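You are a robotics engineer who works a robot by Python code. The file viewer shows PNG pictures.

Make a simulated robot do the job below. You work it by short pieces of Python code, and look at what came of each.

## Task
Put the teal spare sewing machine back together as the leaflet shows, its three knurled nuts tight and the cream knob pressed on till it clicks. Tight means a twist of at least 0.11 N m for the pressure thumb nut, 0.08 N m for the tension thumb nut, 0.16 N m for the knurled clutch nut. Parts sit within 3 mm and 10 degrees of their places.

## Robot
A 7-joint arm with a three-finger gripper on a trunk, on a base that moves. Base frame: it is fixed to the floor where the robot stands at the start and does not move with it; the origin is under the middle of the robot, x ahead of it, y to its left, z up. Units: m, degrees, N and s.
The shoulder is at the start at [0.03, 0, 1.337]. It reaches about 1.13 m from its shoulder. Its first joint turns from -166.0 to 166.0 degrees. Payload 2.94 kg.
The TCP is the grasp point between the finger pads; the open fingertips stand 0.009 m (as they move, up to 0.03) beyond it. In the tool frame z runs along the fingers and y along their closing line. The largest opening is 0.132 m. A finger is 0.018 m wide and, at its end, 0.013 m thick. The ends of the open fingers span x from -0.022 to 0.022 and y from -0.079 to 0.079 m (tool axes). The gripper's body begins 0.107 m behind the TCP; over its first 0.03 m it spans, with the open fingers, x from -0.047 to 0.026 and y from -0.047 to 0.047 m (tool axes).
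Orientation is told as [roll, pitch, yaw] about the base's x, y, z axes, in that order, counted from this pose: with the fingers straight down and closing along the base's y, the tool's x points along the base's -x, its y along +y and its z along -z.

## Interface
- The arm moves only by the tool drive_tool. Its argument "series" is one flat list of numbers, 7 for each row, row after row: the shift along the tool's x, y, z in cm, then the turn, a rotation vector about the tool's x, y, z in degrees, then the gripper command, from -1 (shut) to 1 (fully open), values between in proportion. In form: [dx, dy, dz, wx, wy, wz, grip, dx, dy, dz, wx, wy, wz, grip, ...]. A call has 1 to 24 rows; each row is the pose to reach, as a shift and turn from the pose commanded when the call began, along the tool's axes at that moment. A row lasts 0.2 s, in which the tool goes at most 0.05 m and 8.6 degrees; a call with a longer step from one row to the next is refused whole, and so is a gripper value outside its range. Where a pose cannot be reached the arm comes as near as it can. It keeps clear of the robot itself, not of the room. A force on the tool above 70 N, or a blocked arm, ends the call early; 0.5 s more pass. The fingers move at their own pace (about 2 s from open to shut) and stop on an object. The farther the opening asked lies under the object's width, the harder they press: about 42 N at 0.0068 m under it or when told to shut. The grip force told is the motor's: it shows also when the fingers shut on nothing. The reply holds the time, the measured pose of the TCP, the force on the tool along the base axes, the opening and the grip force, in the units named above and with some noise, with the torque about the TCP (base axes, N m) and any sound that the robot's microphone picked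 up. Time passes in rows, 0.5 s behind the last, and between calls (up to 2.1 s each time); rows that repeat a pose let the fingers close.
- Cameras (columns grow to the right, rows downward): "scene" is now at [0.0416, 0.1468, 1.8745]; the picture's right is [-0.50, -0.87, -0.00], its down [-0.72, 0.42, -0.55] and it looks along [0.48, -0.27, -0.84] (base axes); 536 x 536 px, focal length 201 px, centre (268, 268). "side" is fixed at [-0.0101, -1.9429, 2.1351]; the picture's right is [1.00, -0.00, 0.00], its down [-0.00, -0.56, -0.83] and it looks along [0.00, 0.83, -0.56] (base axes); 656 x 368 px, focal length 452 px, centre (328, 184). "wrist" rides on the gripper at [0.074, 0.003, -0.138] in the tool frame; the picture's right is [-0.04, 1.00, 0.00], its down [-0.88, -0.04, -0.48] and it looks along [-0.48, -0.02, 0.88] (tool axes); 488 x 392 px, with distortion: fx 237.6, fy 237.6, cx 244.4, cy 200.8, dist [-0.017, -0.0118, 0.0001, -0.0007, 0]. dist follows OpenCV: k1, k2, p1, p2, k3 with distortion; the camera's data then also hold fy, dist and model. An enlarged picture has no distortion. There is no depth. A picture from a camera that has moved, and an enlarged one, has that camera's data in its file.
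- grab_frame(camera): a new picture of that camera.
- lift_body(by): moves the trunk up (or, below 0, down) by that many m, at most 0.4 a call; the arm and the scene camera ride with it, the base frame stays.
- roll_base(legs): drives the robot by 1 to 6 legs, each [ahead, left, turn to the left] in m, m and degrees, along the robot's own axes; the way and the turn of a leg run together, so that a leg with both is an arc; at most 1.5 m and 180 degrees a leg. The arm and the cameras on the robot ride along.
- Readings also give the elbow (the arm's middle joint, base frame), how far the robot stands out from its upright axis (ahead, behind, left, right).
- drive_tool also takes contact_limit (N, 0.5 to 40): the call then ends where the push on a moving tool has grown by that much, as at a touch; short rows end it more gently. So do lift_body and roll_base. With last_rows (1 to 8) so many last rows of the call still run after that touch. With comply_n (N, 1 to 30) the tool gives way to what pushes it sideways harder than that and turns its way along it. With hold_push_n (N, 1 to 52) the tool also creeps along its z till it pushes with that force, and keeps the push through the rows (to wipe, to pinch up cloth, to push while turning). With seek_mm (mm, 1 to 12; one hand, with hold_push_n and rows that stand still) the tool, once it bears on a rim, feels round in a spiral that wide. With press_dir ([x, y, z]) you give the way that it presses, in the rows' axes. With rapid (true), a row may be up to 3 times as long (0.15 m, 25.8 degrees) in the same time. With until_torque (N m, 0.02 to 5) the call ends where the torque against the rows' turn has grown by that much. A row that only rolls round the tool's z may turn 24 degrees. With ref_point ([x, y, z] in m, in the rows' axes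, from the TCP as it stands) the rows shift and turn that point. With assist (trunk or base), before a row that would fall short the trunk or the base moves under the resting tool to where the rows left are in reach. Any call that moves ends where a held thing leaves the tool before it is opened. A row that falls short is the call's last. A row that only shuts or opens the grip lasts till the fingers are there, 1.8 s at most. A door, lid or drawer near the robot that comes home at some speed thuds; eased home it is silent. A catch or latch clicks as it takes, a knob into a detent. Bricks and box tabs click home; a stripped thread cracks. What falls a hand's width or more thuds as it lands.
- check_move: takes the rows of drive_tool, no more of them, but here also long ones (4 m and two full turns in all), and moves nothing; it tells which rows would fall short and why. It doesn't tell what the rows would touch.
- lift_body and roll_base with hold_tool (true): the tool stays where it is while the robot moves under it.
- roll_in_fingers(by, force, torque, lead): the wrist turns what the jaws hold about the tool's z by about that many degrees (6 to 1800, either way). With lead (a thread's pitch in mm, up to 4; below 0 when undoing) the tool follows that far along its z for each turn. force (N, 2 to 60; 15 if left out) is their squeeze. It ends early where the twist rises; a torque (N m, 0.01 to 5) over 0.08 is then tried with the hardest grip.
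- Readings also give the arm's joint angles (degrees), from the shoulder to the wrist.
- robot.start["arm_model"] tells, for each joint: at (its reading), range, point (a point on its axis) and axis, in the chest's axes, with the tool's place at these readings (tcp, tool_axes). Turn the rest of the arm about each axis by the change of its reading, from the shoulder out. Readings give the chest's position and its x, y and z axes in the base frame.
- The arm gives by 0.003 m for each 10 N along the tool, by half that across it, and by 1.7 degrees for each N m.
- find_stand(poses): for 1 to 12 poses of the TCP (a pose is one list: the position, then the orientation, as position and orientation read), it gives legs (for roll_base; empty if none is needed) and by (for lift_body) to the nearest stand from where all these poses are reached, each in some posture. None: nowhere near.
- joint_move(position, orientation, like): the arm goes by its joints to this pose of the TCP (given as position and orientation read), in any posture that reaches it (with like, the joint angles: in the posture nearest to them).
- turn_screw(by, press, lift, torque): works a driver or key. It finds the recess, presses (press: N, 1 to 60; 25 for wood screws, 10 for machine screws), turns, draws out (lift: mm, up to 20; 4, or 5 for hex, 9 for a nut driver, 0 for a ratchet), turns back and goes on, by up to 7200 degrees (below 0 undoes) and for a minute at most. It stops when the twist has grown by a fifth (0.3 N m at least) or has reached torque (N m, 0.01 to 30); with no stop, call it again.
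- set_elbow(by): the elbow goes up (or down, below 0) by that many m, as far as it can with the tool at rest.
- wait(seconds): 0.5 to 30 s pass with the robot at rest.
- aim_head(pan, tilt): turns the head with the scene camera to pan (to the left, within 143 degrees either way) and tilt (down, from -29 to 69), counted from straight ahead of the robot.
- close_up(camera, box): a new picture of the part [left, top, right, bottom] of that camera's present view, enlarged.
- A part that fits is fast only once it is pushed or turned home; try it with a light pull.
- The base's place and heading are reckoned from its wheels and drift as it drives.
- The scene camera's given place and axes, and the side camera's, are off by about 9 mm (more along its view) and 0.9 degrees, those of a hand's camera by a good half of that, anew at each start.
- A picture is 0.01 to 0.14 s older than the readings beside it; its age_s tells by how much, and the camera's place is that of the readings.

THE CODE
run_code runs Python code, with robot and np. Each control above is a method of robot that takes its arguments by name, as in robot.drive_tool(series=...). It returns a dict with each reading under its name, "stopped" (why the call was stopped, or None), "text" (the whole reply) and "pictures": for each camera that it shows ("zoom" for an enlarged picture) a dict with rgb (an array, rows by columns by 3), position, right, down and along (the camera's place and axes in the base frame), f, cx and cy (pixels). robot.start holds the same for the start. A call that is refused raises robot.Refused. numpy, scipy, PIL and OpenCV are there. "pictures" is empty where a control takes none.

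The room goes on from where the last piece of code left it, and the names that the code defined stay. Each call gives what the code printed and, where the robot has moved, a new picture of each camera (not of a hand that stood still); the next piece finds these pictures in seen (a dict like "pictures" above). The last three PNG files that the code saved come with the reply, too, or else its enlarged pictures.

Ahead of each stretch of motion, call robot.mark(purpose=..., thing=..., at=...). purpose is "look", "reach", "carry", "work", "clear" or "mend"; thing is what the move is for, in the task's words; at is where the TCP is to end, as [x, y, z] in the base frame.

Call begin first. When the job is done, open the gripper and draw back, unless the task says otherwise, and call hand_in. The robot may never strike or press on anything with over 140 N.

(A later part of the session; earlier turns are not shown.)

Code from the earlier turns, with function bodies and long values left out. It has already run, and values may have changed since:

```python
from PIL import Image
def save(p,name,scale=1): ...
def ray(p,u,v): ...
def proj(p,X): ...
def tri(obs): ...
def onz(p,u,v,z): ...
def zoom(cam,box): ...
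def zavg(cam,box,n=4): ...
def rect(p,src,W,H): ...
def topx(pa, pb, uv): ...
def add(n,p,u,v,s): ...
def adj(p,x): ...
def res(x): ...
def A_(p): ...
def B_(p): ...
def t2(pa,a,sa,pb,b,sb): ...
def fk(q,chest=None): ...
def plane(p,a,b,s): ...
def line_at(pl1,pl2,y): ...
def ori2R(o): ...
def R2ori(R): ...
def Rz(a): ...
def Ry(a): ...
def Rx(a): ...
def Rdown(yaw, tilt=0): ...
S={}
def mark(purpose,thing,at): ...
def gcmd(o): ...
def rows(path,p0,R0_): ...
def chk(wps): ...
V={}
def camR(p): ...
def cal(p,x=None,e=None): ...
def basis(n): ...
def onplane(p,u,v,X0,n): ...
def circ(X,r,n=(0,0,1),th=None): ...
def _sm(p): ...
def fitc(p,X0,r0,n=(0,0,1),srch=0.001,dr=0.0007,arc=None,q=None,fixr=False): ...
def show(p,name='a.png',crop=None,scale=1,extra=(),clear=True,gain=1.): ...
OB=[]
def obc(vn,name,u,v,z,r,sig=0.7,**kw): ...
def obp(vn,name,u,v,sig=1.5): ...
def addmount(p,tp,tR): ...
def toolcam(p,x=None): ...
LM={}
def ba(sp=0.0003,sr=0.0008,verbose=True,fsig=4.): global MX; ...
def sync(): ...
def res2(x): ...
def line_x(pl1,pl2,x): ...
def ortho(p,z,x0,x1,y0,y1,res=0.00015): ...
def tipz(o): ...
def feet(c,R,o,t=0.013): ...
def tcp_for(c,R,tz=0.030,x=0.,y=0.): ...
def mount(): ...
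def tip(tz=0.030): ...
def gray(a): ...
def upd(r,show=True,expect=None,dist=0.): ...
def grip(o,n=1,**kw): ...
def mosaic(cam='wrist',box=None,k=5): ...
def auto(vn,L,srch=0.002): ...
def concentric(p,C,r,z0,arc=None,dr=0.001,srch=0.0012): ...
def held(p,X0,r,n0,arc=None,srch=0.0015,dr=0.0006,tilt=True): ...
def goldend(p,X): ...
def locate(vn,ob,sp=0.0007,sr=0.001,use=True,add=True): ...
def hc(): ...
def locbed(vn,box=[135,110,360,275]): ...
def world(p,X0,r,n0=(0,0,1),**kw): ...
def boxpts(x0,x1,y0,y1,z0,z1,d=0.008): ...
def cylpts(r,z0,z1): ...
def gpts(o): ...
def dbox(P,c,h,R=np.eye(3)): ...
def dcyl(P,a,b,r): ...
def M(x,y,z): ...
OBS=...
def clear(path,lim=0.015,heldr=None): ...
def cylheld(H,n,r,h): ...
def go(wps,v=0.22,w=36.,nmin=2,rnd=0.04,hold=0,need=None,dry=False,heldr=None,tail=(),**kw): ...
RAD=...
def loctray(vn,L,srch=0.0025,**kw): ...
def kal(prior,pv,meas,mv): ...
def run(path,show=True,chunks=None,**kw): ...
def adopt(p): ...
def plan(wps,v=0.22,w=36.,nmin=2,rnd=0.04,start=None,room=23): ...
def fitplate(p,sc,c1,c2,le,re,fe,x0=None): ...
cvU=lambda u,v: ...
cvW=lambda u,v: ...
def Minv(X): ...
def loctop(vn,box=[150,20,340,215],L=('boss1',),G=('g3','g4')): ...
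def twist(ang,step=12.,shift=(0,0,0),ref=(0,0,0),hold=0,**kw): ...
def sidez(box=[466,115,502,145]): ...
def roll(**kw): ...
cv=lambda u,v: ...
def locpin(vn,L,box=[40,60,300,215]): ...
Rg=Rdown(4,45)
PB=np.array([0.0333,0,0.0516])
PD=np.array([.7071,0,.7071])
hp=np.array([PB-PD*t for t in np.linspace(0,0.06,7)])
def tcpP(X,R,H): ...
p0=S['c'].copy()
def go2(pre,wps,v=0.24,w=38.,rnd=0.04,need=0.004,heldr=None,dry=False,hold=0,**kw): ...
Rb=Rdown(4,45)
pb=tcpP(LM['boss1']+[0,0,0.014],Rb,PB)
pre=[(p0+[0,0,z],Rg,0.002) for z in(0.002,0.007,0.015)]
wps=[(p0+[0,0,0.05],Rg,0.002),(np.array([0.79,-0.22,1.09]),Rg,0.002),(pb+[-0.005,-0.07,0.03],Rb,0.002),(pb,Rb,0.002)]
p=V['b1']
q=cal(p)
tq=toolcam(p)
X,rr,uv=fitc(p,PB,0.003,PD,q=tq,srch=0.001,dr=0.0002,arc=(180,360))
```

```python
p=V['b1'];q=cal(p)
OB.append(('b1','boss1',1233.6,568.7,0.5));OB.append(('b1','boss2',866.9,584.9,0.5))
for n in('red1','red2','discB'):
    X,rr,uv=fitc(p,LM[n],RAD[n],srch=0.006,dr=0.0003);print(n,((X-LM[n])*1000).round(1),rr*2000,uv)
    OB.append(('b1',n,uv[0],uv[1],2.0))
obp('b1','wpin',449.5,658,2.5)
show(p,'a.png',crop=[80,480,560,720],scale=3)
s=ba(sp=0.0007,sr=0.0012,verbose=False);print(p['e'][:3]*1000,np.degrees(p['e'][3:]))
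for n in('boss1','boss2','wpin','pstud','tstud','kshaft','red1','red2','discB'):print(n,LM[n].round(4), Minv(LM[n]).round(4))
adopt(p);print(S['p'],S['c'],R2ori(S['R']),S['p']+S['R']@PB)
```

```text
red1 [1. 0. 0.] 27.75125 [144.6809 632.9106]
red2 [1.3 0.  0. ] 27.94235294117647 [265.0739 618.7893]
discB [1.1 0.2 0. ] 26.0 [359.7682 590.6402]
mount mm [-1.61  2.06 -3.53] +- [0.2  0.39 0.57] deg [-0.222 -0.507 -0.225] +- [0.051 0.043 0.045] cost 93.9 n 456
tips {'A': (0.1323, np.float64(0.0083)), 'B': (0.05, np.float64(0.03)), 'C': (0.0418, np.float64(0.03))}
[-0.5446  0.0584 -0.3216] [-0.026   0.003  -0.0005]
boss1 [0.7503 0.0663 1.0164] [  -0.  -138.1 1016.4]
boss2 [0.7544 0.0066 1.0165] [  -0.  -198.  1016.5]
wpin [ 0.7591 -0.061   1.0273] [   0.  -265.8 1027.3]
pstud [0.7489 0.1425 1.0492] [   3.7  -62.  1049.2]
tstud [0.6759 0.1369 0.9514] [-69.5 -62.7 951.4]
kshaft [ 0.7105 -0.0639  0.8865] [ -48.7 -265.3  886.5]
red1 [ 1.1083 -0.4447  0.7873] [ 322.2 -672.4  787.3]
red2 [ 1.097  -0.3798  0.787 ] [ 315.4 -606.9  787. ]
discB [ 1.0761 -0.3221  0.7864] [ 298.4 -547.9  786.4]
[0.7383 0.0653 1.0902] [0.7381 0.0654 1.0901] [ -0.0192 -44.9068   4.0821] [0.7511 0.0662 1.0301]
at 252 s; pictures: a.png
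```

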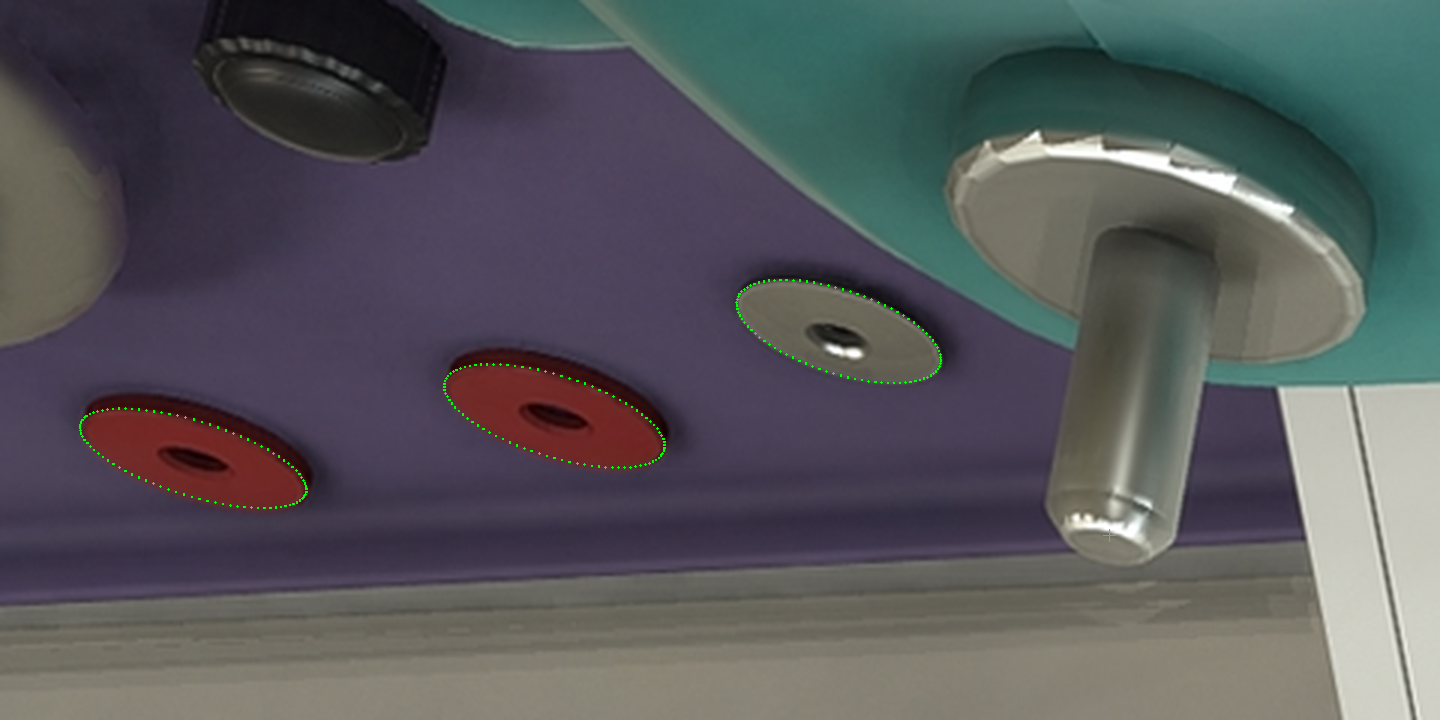

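```python
R_=S['R'];pt=tcpP(LM['boss1'],R_,PB)
mark('carry','first spool pin',pt-[0,0,0.012])
r_=go([(pt+[0,0,0.005],R_),(pt-[0,0,0.019],R_)],v=0.02,rnd=0.003,contact_limit=4)
print('tip',S['p']+S['R']@PB-LM['boss1'])
p=mosaic('wrist',[190,70,310,220],6);show(p,'a.png')
```

```text
t 254.0 p [0.7378, 0.0658, 1.0662] o [0.0, -44.7, 4.2] F [-1.3, -0.9, 0.3] T [-0.02, 0.1, -0.01] open 0.0059 gf 40.2 stop stopped in row 9: the force on the tool changed by as much as was asked; the commanded pose now lies on the row's line, as far along as the tool got ["stopped in row 9: the force on the tool changed by as much as was asked; the commanded pose now lies on the row's line, as far along as the tool got"]
   meas err mm [-0.1  0.3  8.8] q [-55.2 -42.5  92.7  66.2 -51.4  44.4  83. ] elbow [0.3242, -0.2667, 1.4061]
tip [-0.0002  0.0003 -0.0102]
at 254 s; pictures: scene, wrist, side, a.png
```

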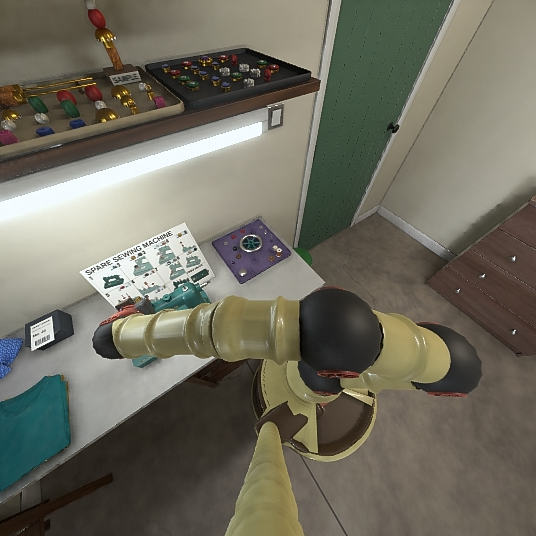

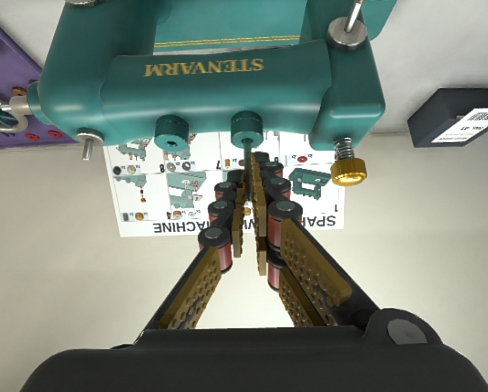

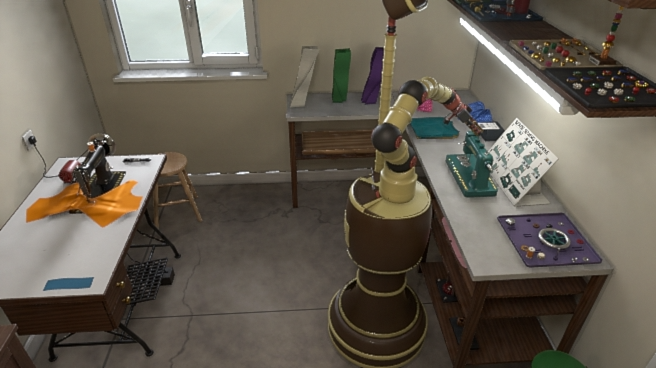

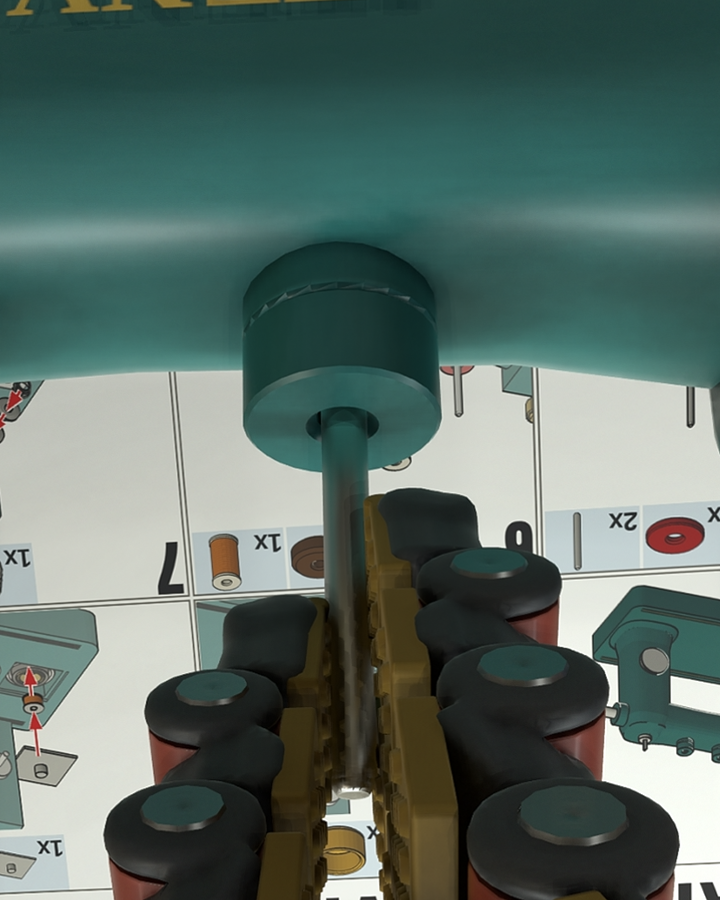

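```python
mark('work','first spool pin',S['p']-[0,0,0.004])
r_=go([(S['c']+[-0.0003,-0.0002,-0.008],S['R'])],v=0.008,contact_limit=10)
print('tip',S['p']+S['R']@PB-LM['boss1'])
p=mosaic('wrist',[190,70,310,220],6);show(p,'a.png')
```

```text
t 255.7 p [0.7376, 0.0658, 1.0662] o [-0.1, -45.0, 4.0] F [-1.4, -0.5, 0.8] T [-0.01, 0.1, -0.01] open 0.0059 gf 40.8 stop stopped in row 6: the force on the tool changed by as much as was asked; the commanded pose now lies on the row's line, as far along as the tool got ["stopped in row 6: the force on the tool changed by as much as was asked; the commanded pose now lies on the row's line, as far along as the tool got"]
   meas err mm [ 0.2 -0.5  7.7] q [-55.3 -42.6  92.8  66.3 -51.8  44.4  83.3] elbow [0.3243, -0.2676, 1.4058]
tip [-0.0001 -0.0005 -0.0105]
at 256 s; pictures: scene, wrist, side, a.png
```

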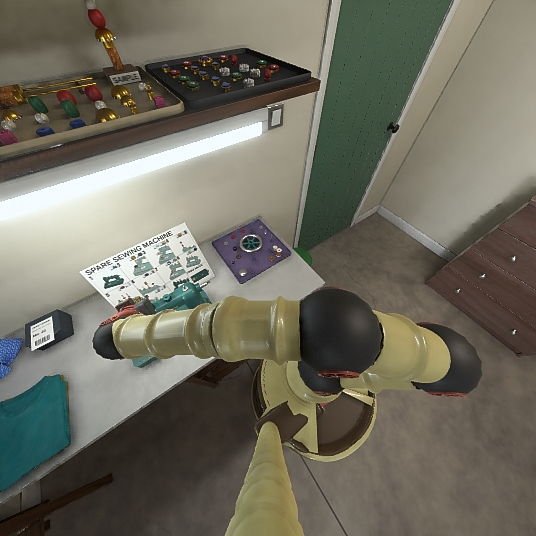

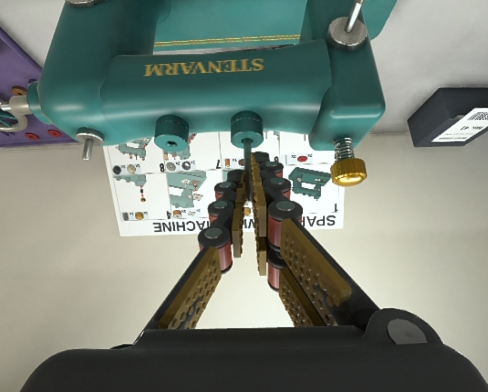

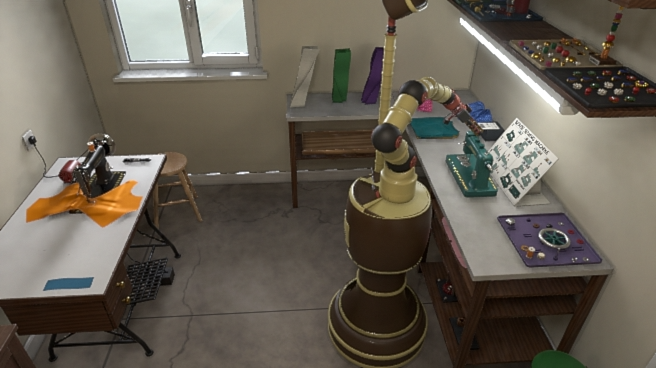

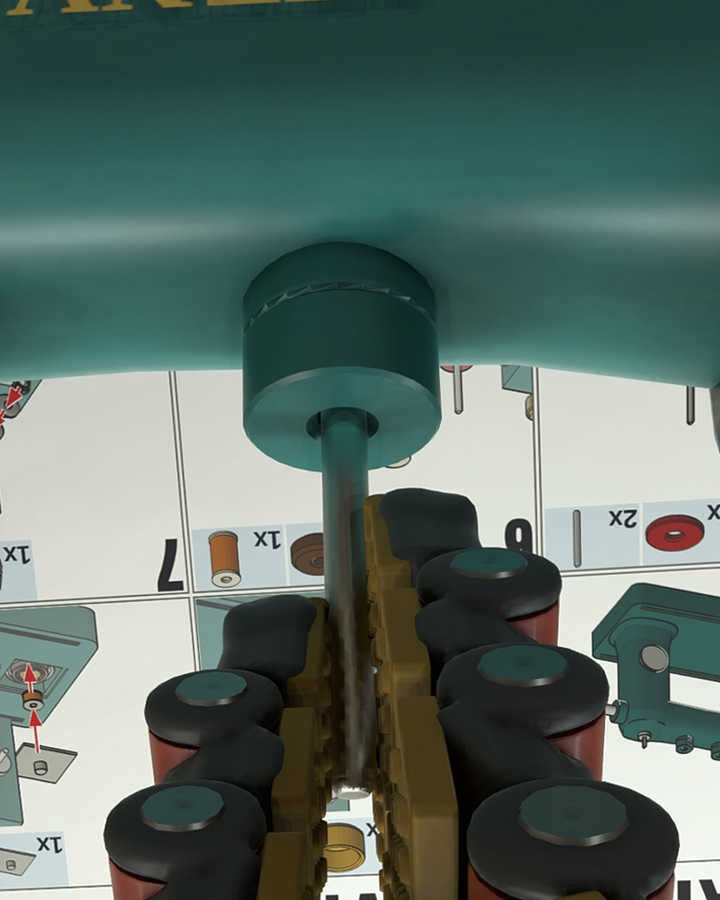

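```python
p=V['b1'];q=cal(p)
ex=[proj(q,circ(LM['boss1']-[0,0,d],0.013,th=np.linspace(0,6.28,60))) for d in(0.0006,0.010,0.014)]
show(p,'a.png',crop=[1130,400,1340,640],scale=4,extra=ex,gain=1.5)
pp=mosaic('wrist',[165,130,345,240],6);Image.fromarray(pp['rgb'][::-1,::-1]).resize((1620,990),Image.LANCZOS).save('b.png')
```

```text
at 256 s; pictures: a.png, b.png
```

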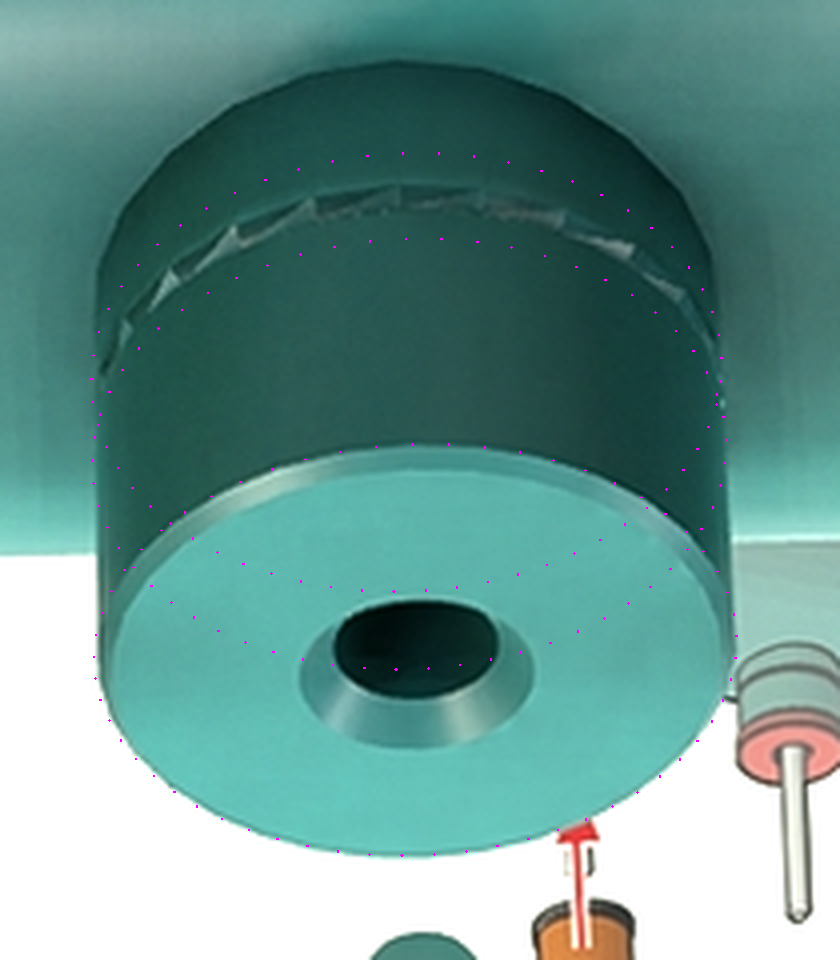

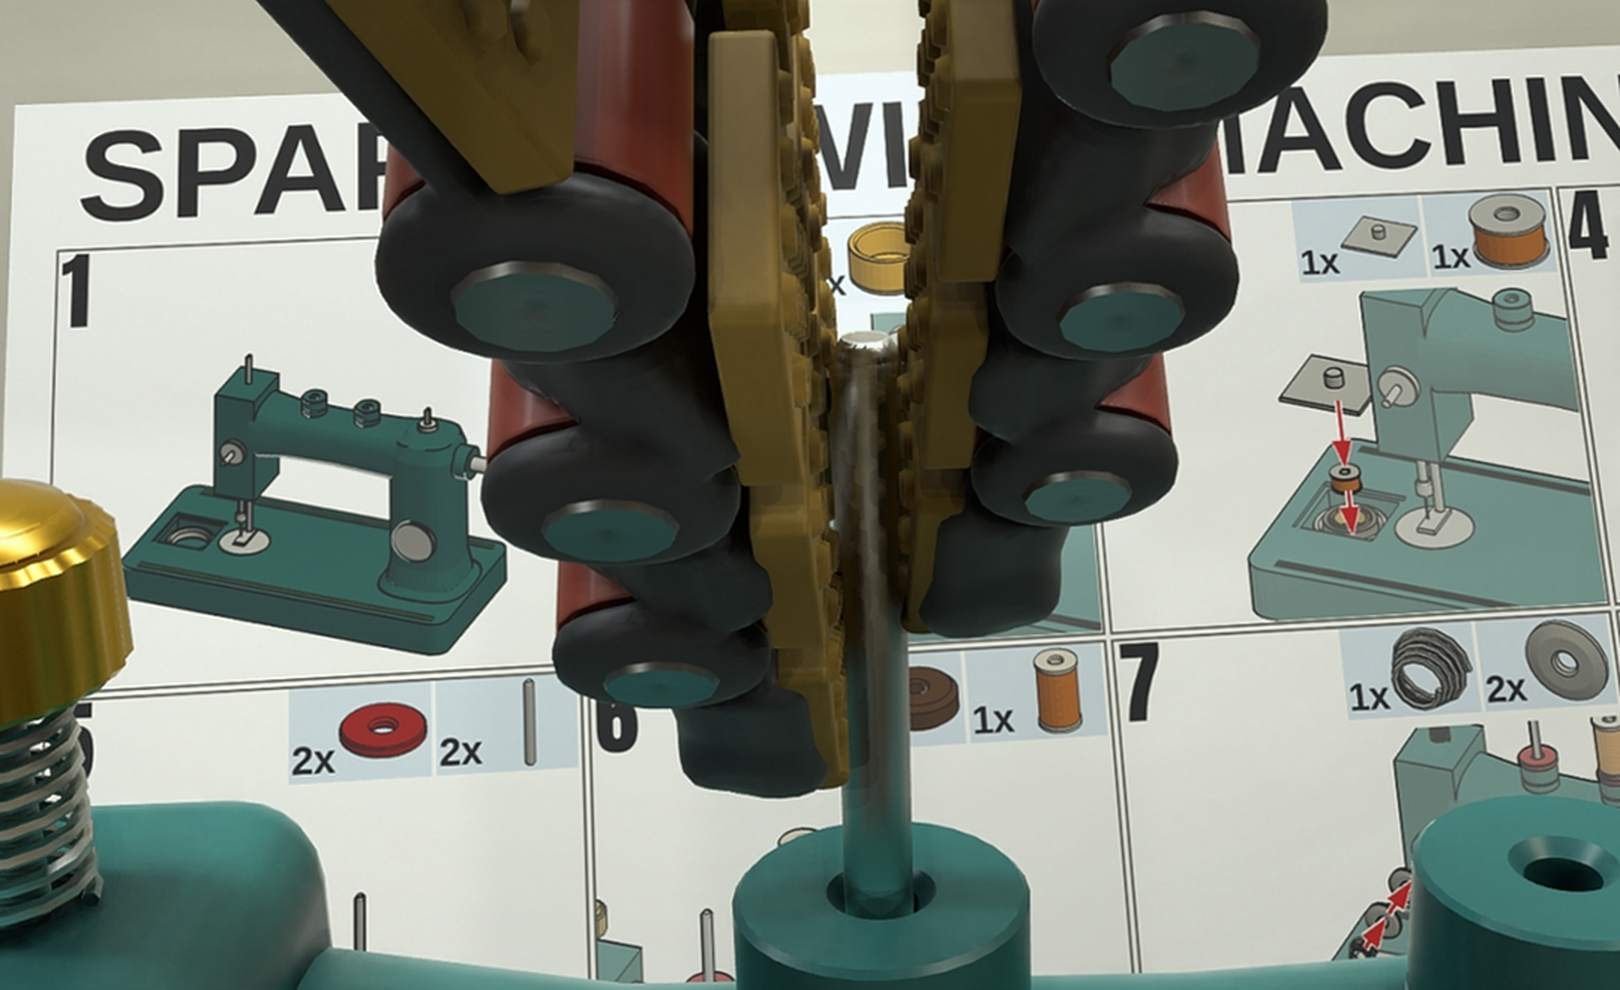

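```python
mark('clear','first spool pin',S['p'])
r_=grip(0.02,1)
p=V['p1r']=mosaic('wrist',[150,70,310,220],6)
ob=[(n,fitc(p,LM[n],RAD[n],srch=0.002,dr=0.0002)[2]) for n in('boss1','boss2')];locate('p1r',ob,add=False)
q=cal(p);show(p,'a.png',extra=[proj(q,circ(LM['boss1']+[0,0,0.0495],0.002))],scale=1.3)
```

```text
t 256.6 p [0.7373, 0.0658, 1.0659] o [0.2, -45.1, 3.9] F [-0.7, 0.2, -0.7] T [-0.03, -0.04, -0.04] open 0.0201 gf 0.1 stop None ['mean force: [-0.26, -0.84, 0.84]']
loc p1r [ 0.16  0.11 -0.48] [0.01 0.   0.  ] {'boss1': 0.1, 'boss2': 0.1}
at 257 s; pictures: scene, wrist, side, a.png
```

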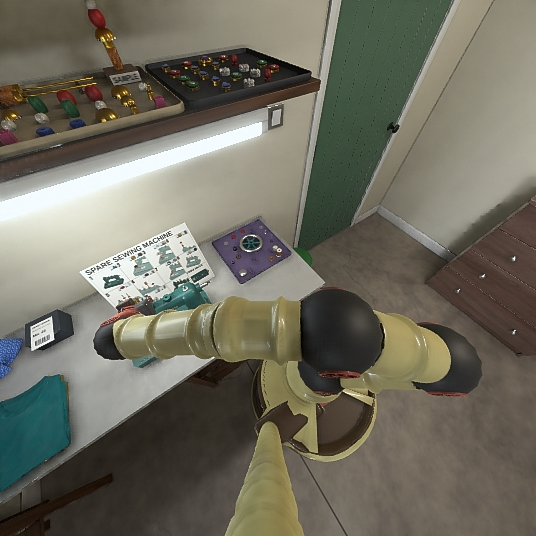

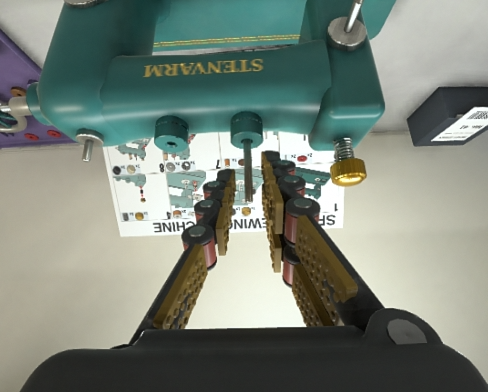

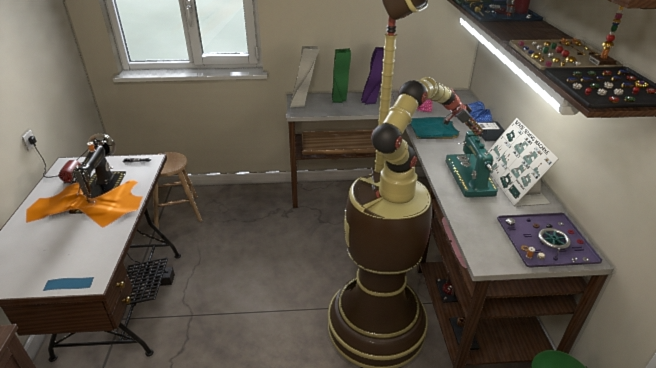

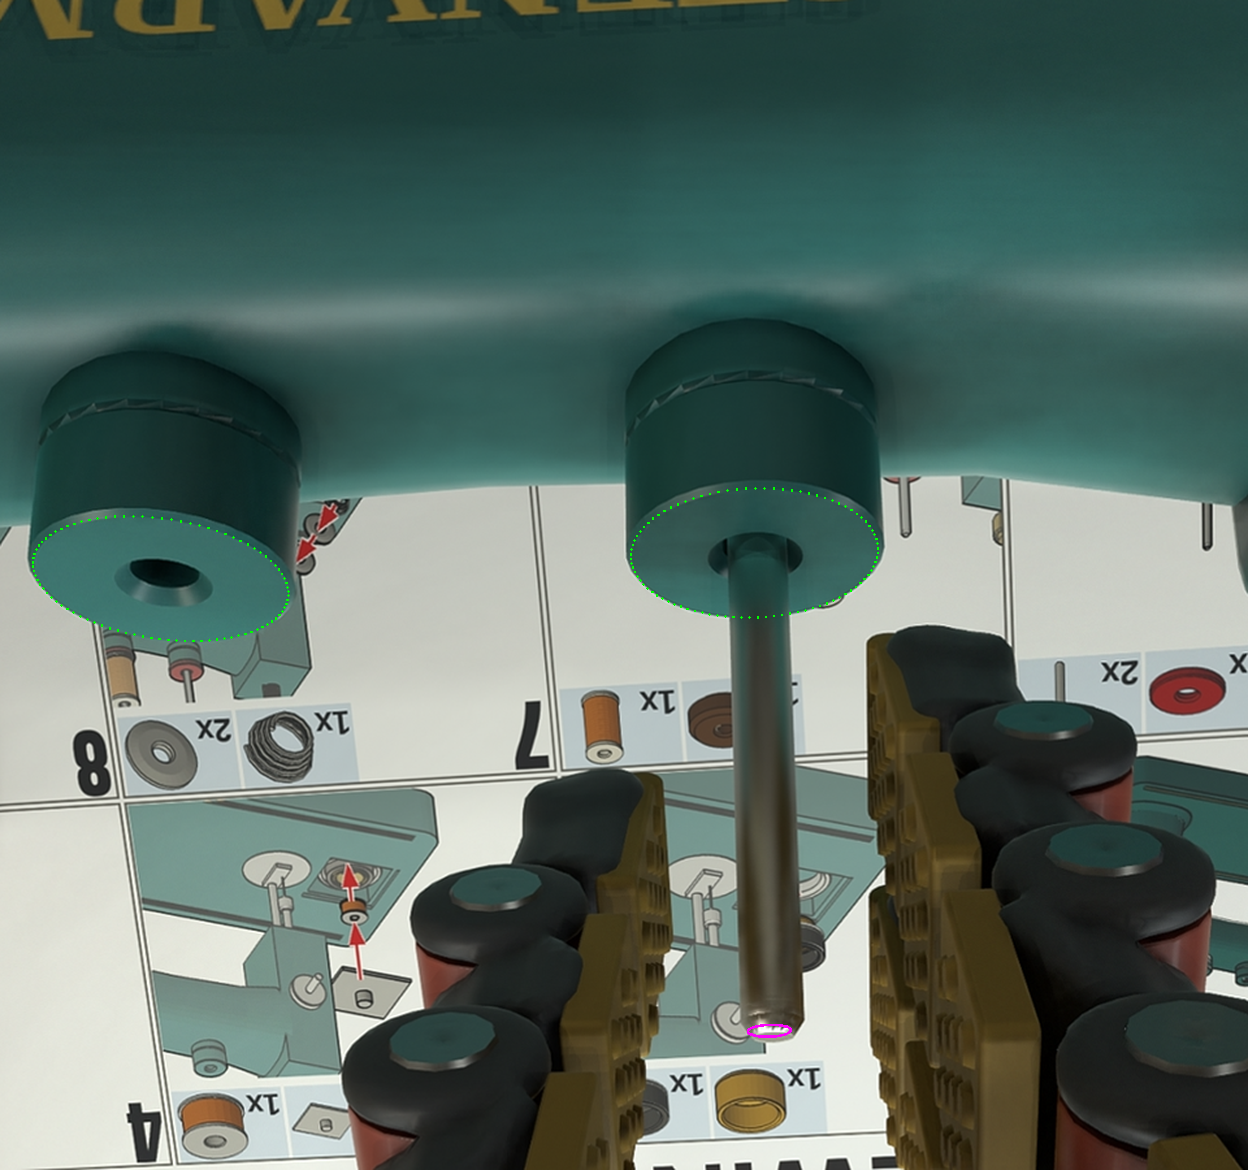

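```python
B1=LM['boss1'].copy();B2=LM['boss2'].copy()
OBS['mpin1']=lambda P:dcyl(P,B1,B1+[0,0,0.050],0.003)
OBS['mnut']=lambda P:dcyl(P,[0.7489,0.1425,1.02],[0.7489,0.1425,1.054],0.014)
Rg=Rdown(4,45);HT=np.array([-0.009,0,0.009])
pg=tcpP(LM['pin2'],Rg,HT);z_=Rg[:,2];p0=S['c'].copy()
wps=[(p0-z_*0.045,Rg,0.02),(np.array([0.73,-0.20,1.08]),Rg,0.02),(pg-z_*0.09+[0,0.01,0],Rg,0.02),(pg-z_*0.032,Rg,0.02)]
chk(wps+[(pg,Rg)])
mark('reach','second spool pin',pg)
r_=go(wps,v=0.24,need=0.003,rnd=0.03)
p=V['p2a']=mosaic('wrist',[100,30,330,215],5);q=cal(p)
show(p,'a.png',extra=[proj(q,circ(LM['hold2'],RAD['hold2'])),proj(q,LM['pin2']),proj(q,circ(LM['spool'],RAD['spool']))])
```

```text
every row is in reach
clearance {'pin2': (0.0124, 22), 'mpin1': (0.0065, 0)} rows 23
t 262.1 p [0.9193, -0.5567, 0.8658] o [0.4, -45.1, 3.8] F [0.1, -0.1, 0.3] T [0.07, 0.0, -0.01] open 0.0201 gf 0.1 stop None []
   meas err mm [-0.7 -0.2 -1.7] q [ 31.4  14.9  48.9  89.3 -64.8 -27.3  35.5] elbow [0.5343, -0.4527, 1.407]
at 262 s; pictures: scene, wrist, side, a.png
```

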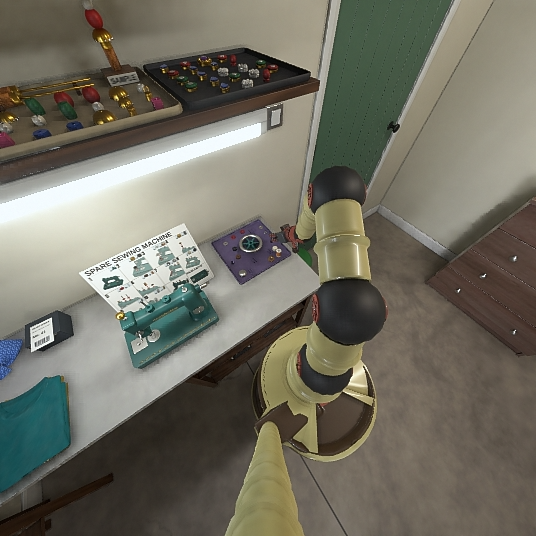

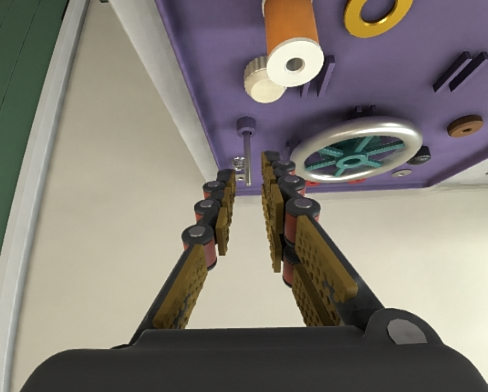

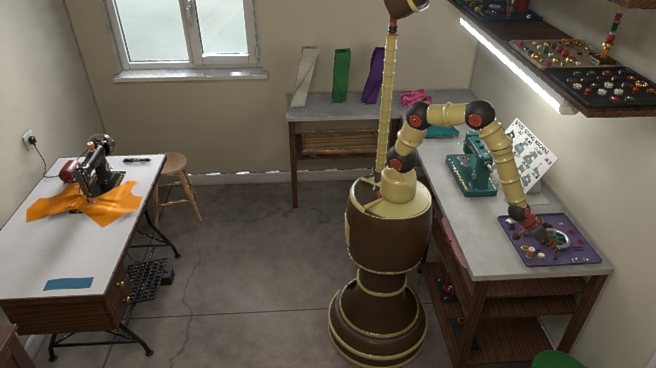

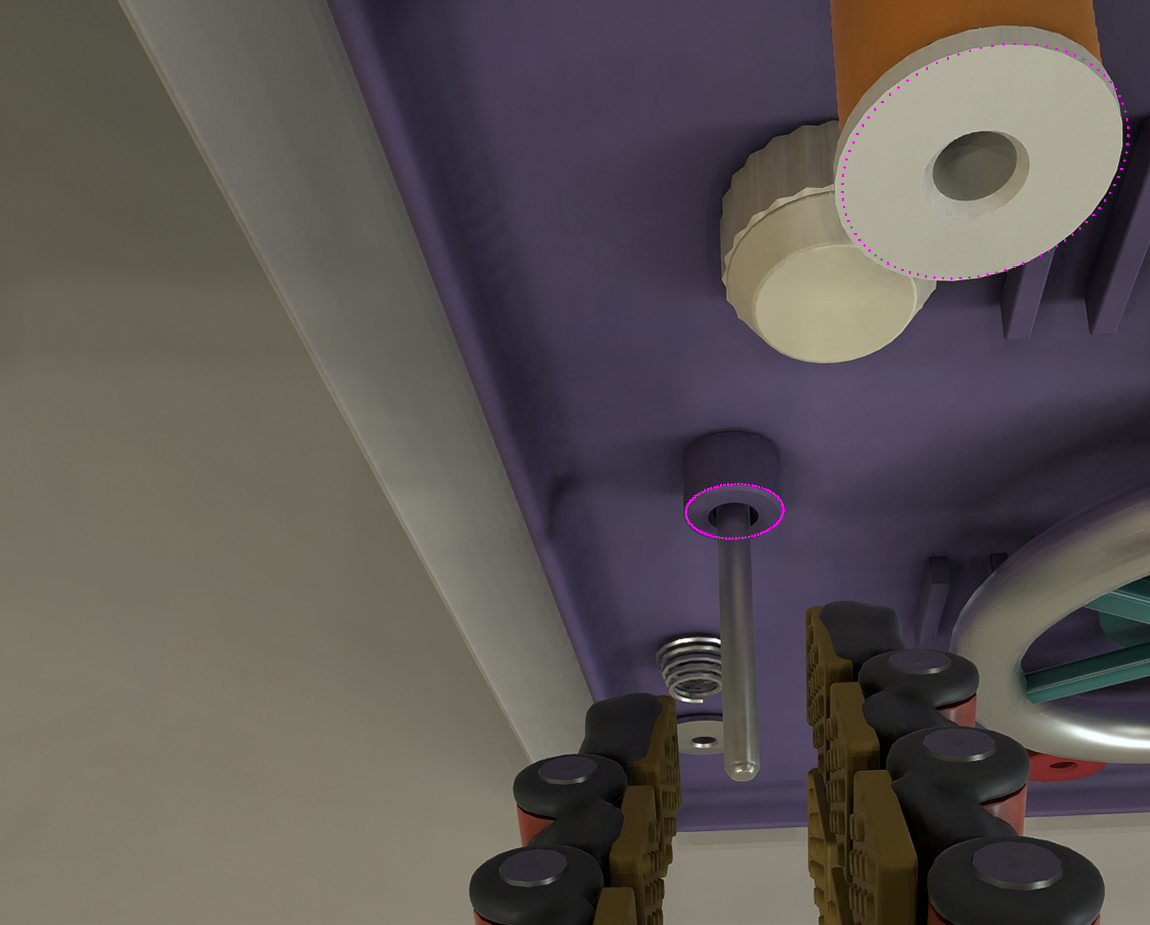

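```python
p=V['p2']=mosaic('wrist',[200,0,488,215],5);q=cal(p)
auto('p2',[('hold2',RAD['hold2']),('spool',RAD['spool']),('knob',0.0109),('wheel',RAD['wheel']),('tyre',0.0045)],srch=0.002)
show(p,'a.png',gain=1.2)
```

```text
p2 hold2 [ 0.4 -0.4  0. ] 17.96
p2 spool [ 0.1 -0.6  0. ] 25.45
p2 knob [ 0.  -0.6  0. ] 21.55
p2 wheel [-0.1 -0.8  0. ] 16.24
p2 tyre [1.1 0.5 0. ] 8.6
at 262 s; pictures: a.png
```

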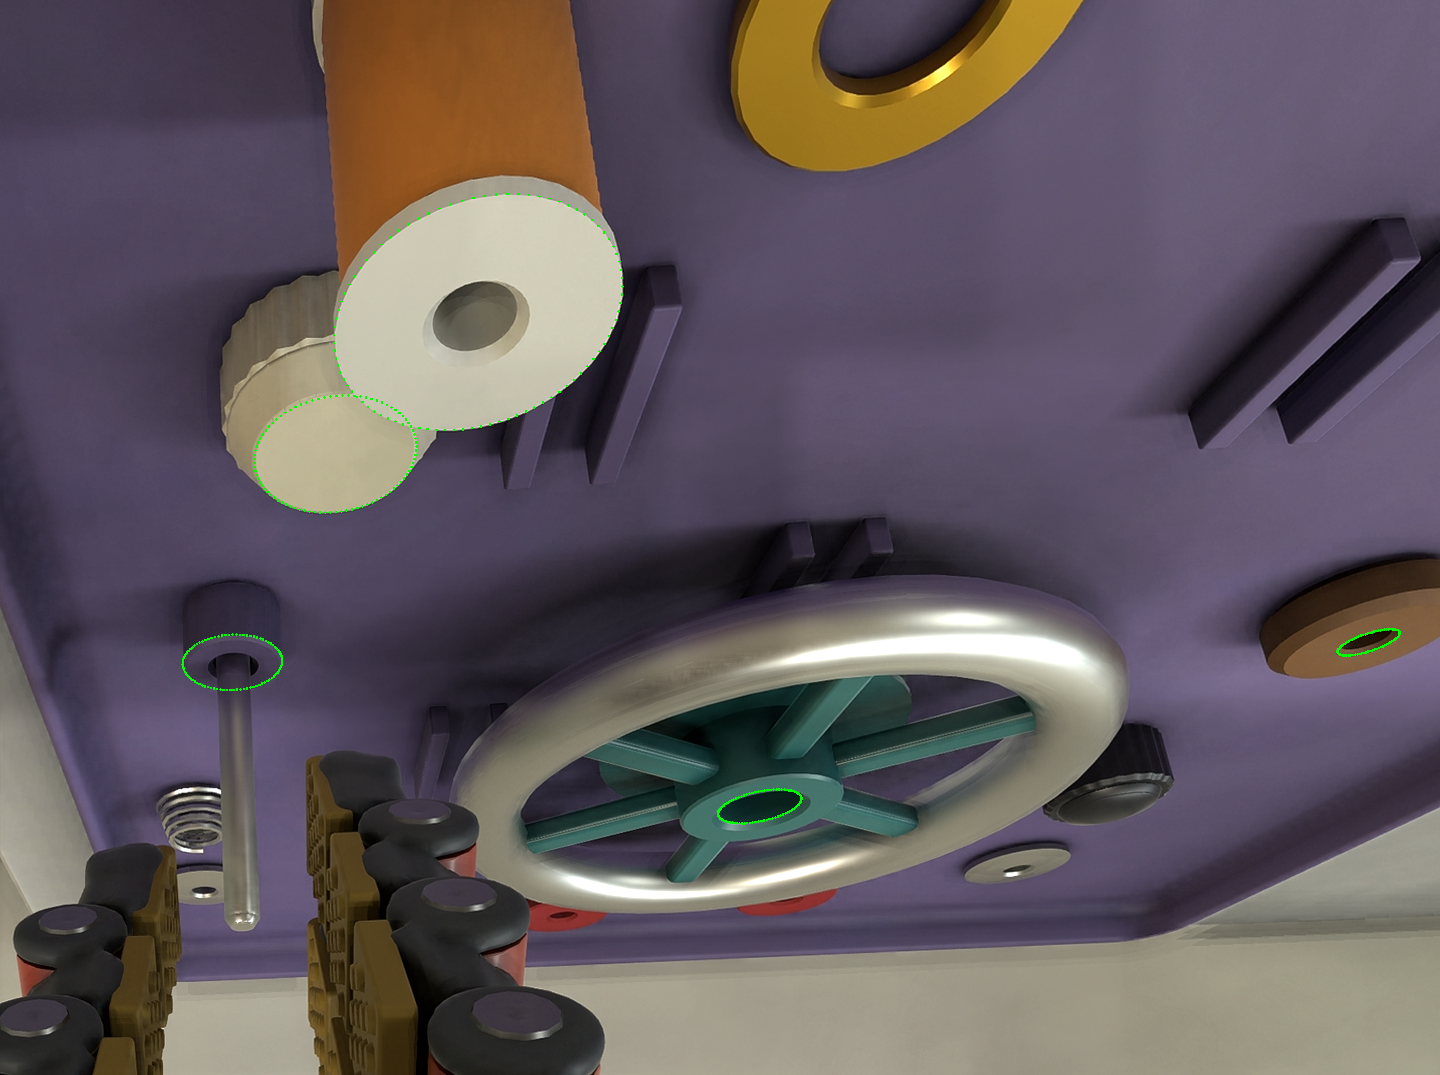

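```python
OB[:]=[o for o in OB if not(o[0]=='p2' and o[1] in('tyre','wheel'))]
obp('p2','pin2',242,918,2.0)
X,rr,uv=fitc(p,LM['discB'],RAD['discB'],srch=0.003,dr=0.0003);OB.append(('p2','discB',uv[0],uv[1],1.5))
s=ba(sp=0.0007,sr=0.0012,verbose=False);print(p['e'][:3]*1000,np.degrees(p['e'][3:]))
for n in('pin2','hold2','spool','knob','boss2'):print(n,LM[n].round(4))
adopt(p)
Xp=np.r_[(LM['pin2'][:2]+LM['hold2'][:2])/2,LM['pin2'][2]]
pg=tcpP(Xp,Rg,HT)
r_=go([(pg,Rg,0.02)],v=0.06)
p=V['p2b']=mosaic('wrist',[190,40,330,215],6)
ob=[(n,fitc(p,LM[n],r0,srch=0.002,dr=0.0002)[2]) for n,r0 in(('hold2',0.0089),('knob',0.0108))];locate('p2b',ob,add=False)
print('pin top in tool',S['R'].T@(LM['pin2']-S['p'])*1000,'holder',S['R'].T@(LM['hold2']-S['p'])*1000)
show(p,'a.png',extra=[proj(cal(p),LM['pin2'])])
```

```text
mount mm [-1.61  2.1  -3.65] +- [0.2  0.37 0.53] deg [-0.233 -0.502 -0.225] +- [0.05  0.042 0.043] cost 97.5 n 472
tips {'A': (0.1323, np.float64(0.0082)), 'B': (0.05, np.float64(0.0299)), 'C': (0.0418, np.float64(0.0298))}
[-0.4379  0.3464  0.4265] [ 0.0071  0.0036 -0.0123]
pin2 [ 0.9548 -0.5541  0.8446]
hold2 [ 0.9547 -0.5541  0.7949]
spool [ 0.8514 -0.5373  0.8254]
knob [ 0.8978 -0.5429  0.7996]
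boss2 [0.7544 0.0066 1.0165]
t 263.6 p [0.9431, -0.5549, 0.8452] o [0.0, -44.7, 4.1] F [0.4, 1.4, 0.2] T [-0.01, -0.02, 0.01] open 0.0201 gf 0.0 stop None []
   meas err mm [0.6 0.2 0.5] q [ 29.7  19.2  48.8  84.9 -63.1 -26.2  35. ] elbow [0.5539, -0.4559, 1.3868]
loc p2b [ 0.47 -0.27 -0.43] [ 0.    0.04 -0.05] {'hold2': 1.5, 'knob': 0.6}
pin top in tool [-8.5156  0.2357  8.3151] holder [26.6068  0.2101 43.4318]
at 264 s; pictures: scene, wrist, side, a.png
```

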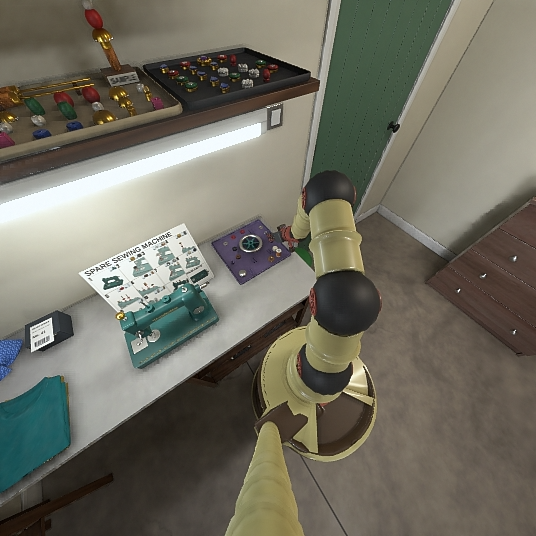

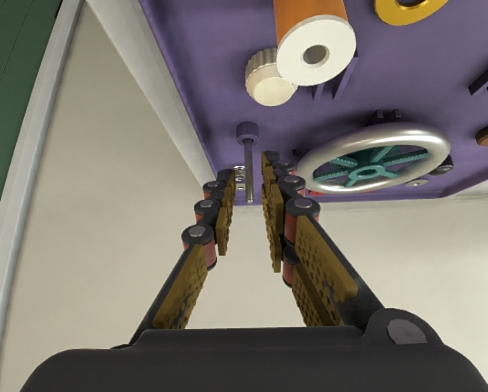

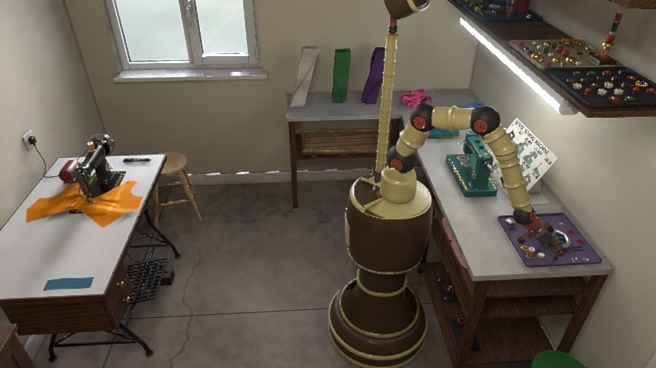

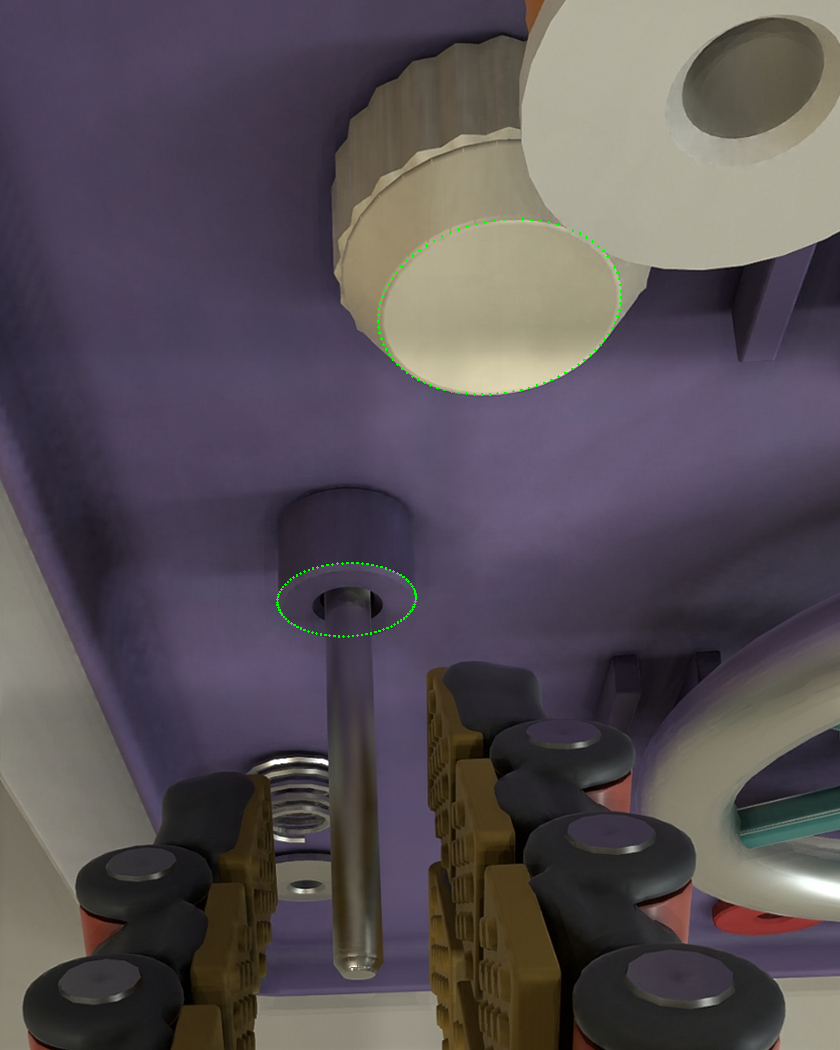

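```python
PB2=S['R'].T@(LM['pin2']-[0,0,0.060]-S['p']);PB2[1]=0;print(PB2)
r_=grip(0.002,1)
OBS.pop('pin2',None)
p0=S['c'].copy();Rb=Rdown(4,45);pb=tcpP(B2+[0,0,0.012],Rb,PB2)
mark('carry','second spool pin',pb-[0,0,0.022])
pre=[(p0+[0,0,z],Rg,0.002) for z in(0.002,0.007,0.015)]
wps=[(p0+[0,0,0.06],Rg,0.002),(np.array([0.78,-0.22,1.10]),Rg,0.002),(pb+[0.0,-0.05,0.025],Rb,0.002),(pb,Rb,0.002)]
assert S['open']>0.005
r_=go2(pre,wps,heldr=hp,v=0.245)
p=V['b2']=mosaic('wrist',[140,60,340,215],6)
ob=[(n,fitc(p,LM[n],0.00475 if n=='boss2' else RAD[n],srch=0.003,dr=0.0002)[2]) for n in('boss1','boss2')];locate('b2',ob,add=False)
print('tip',S['p']+S['R']@PB2-LM['boss2'])
show(p,'a.png',extra=[proj(toolcam(p),circ(PB2-PD*0.0012,0.003,PD))])
```

```text
[0.0338 0.     0.0509]
t 264.8 p [0.942, -0.5549, 0.845] o [-0.4, -45.0, 4.2] F [-0.3, 0.0, 0.1] T [0.0, 0.01, 0.03] open 0.006 gf 40.9 stop None ['mean force: [0.08, -0.03, -0.24]']
clearance {'boss2': (0.0143, 20)} rows 21
chunks [24]
t 270.7 p [0.7428, 0.0058, 1.0878] o [-0.2, -45.1, 4.1] F [-0.3, -0.5, 0.5] T [-0.01, 0.02, -0.04] open 0.0056 gf 40.8 stop None []
   meas err mm [-0.1  0.7 -0.9] q [-49.8 -37.4  70.4  89.8 -57.5  37.   87.2] elbow [0.3134, -0.288, 1.4669]
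loc b2 [-0.13 -0.33  0.02] [-0.01  0.    0.  ] {'boss1': 0.1, 'boss2': 0.1}
tip [-0.0001  0.0003  0.0111]
at 271 s; pictures: scene, wrist, side, a.png
```

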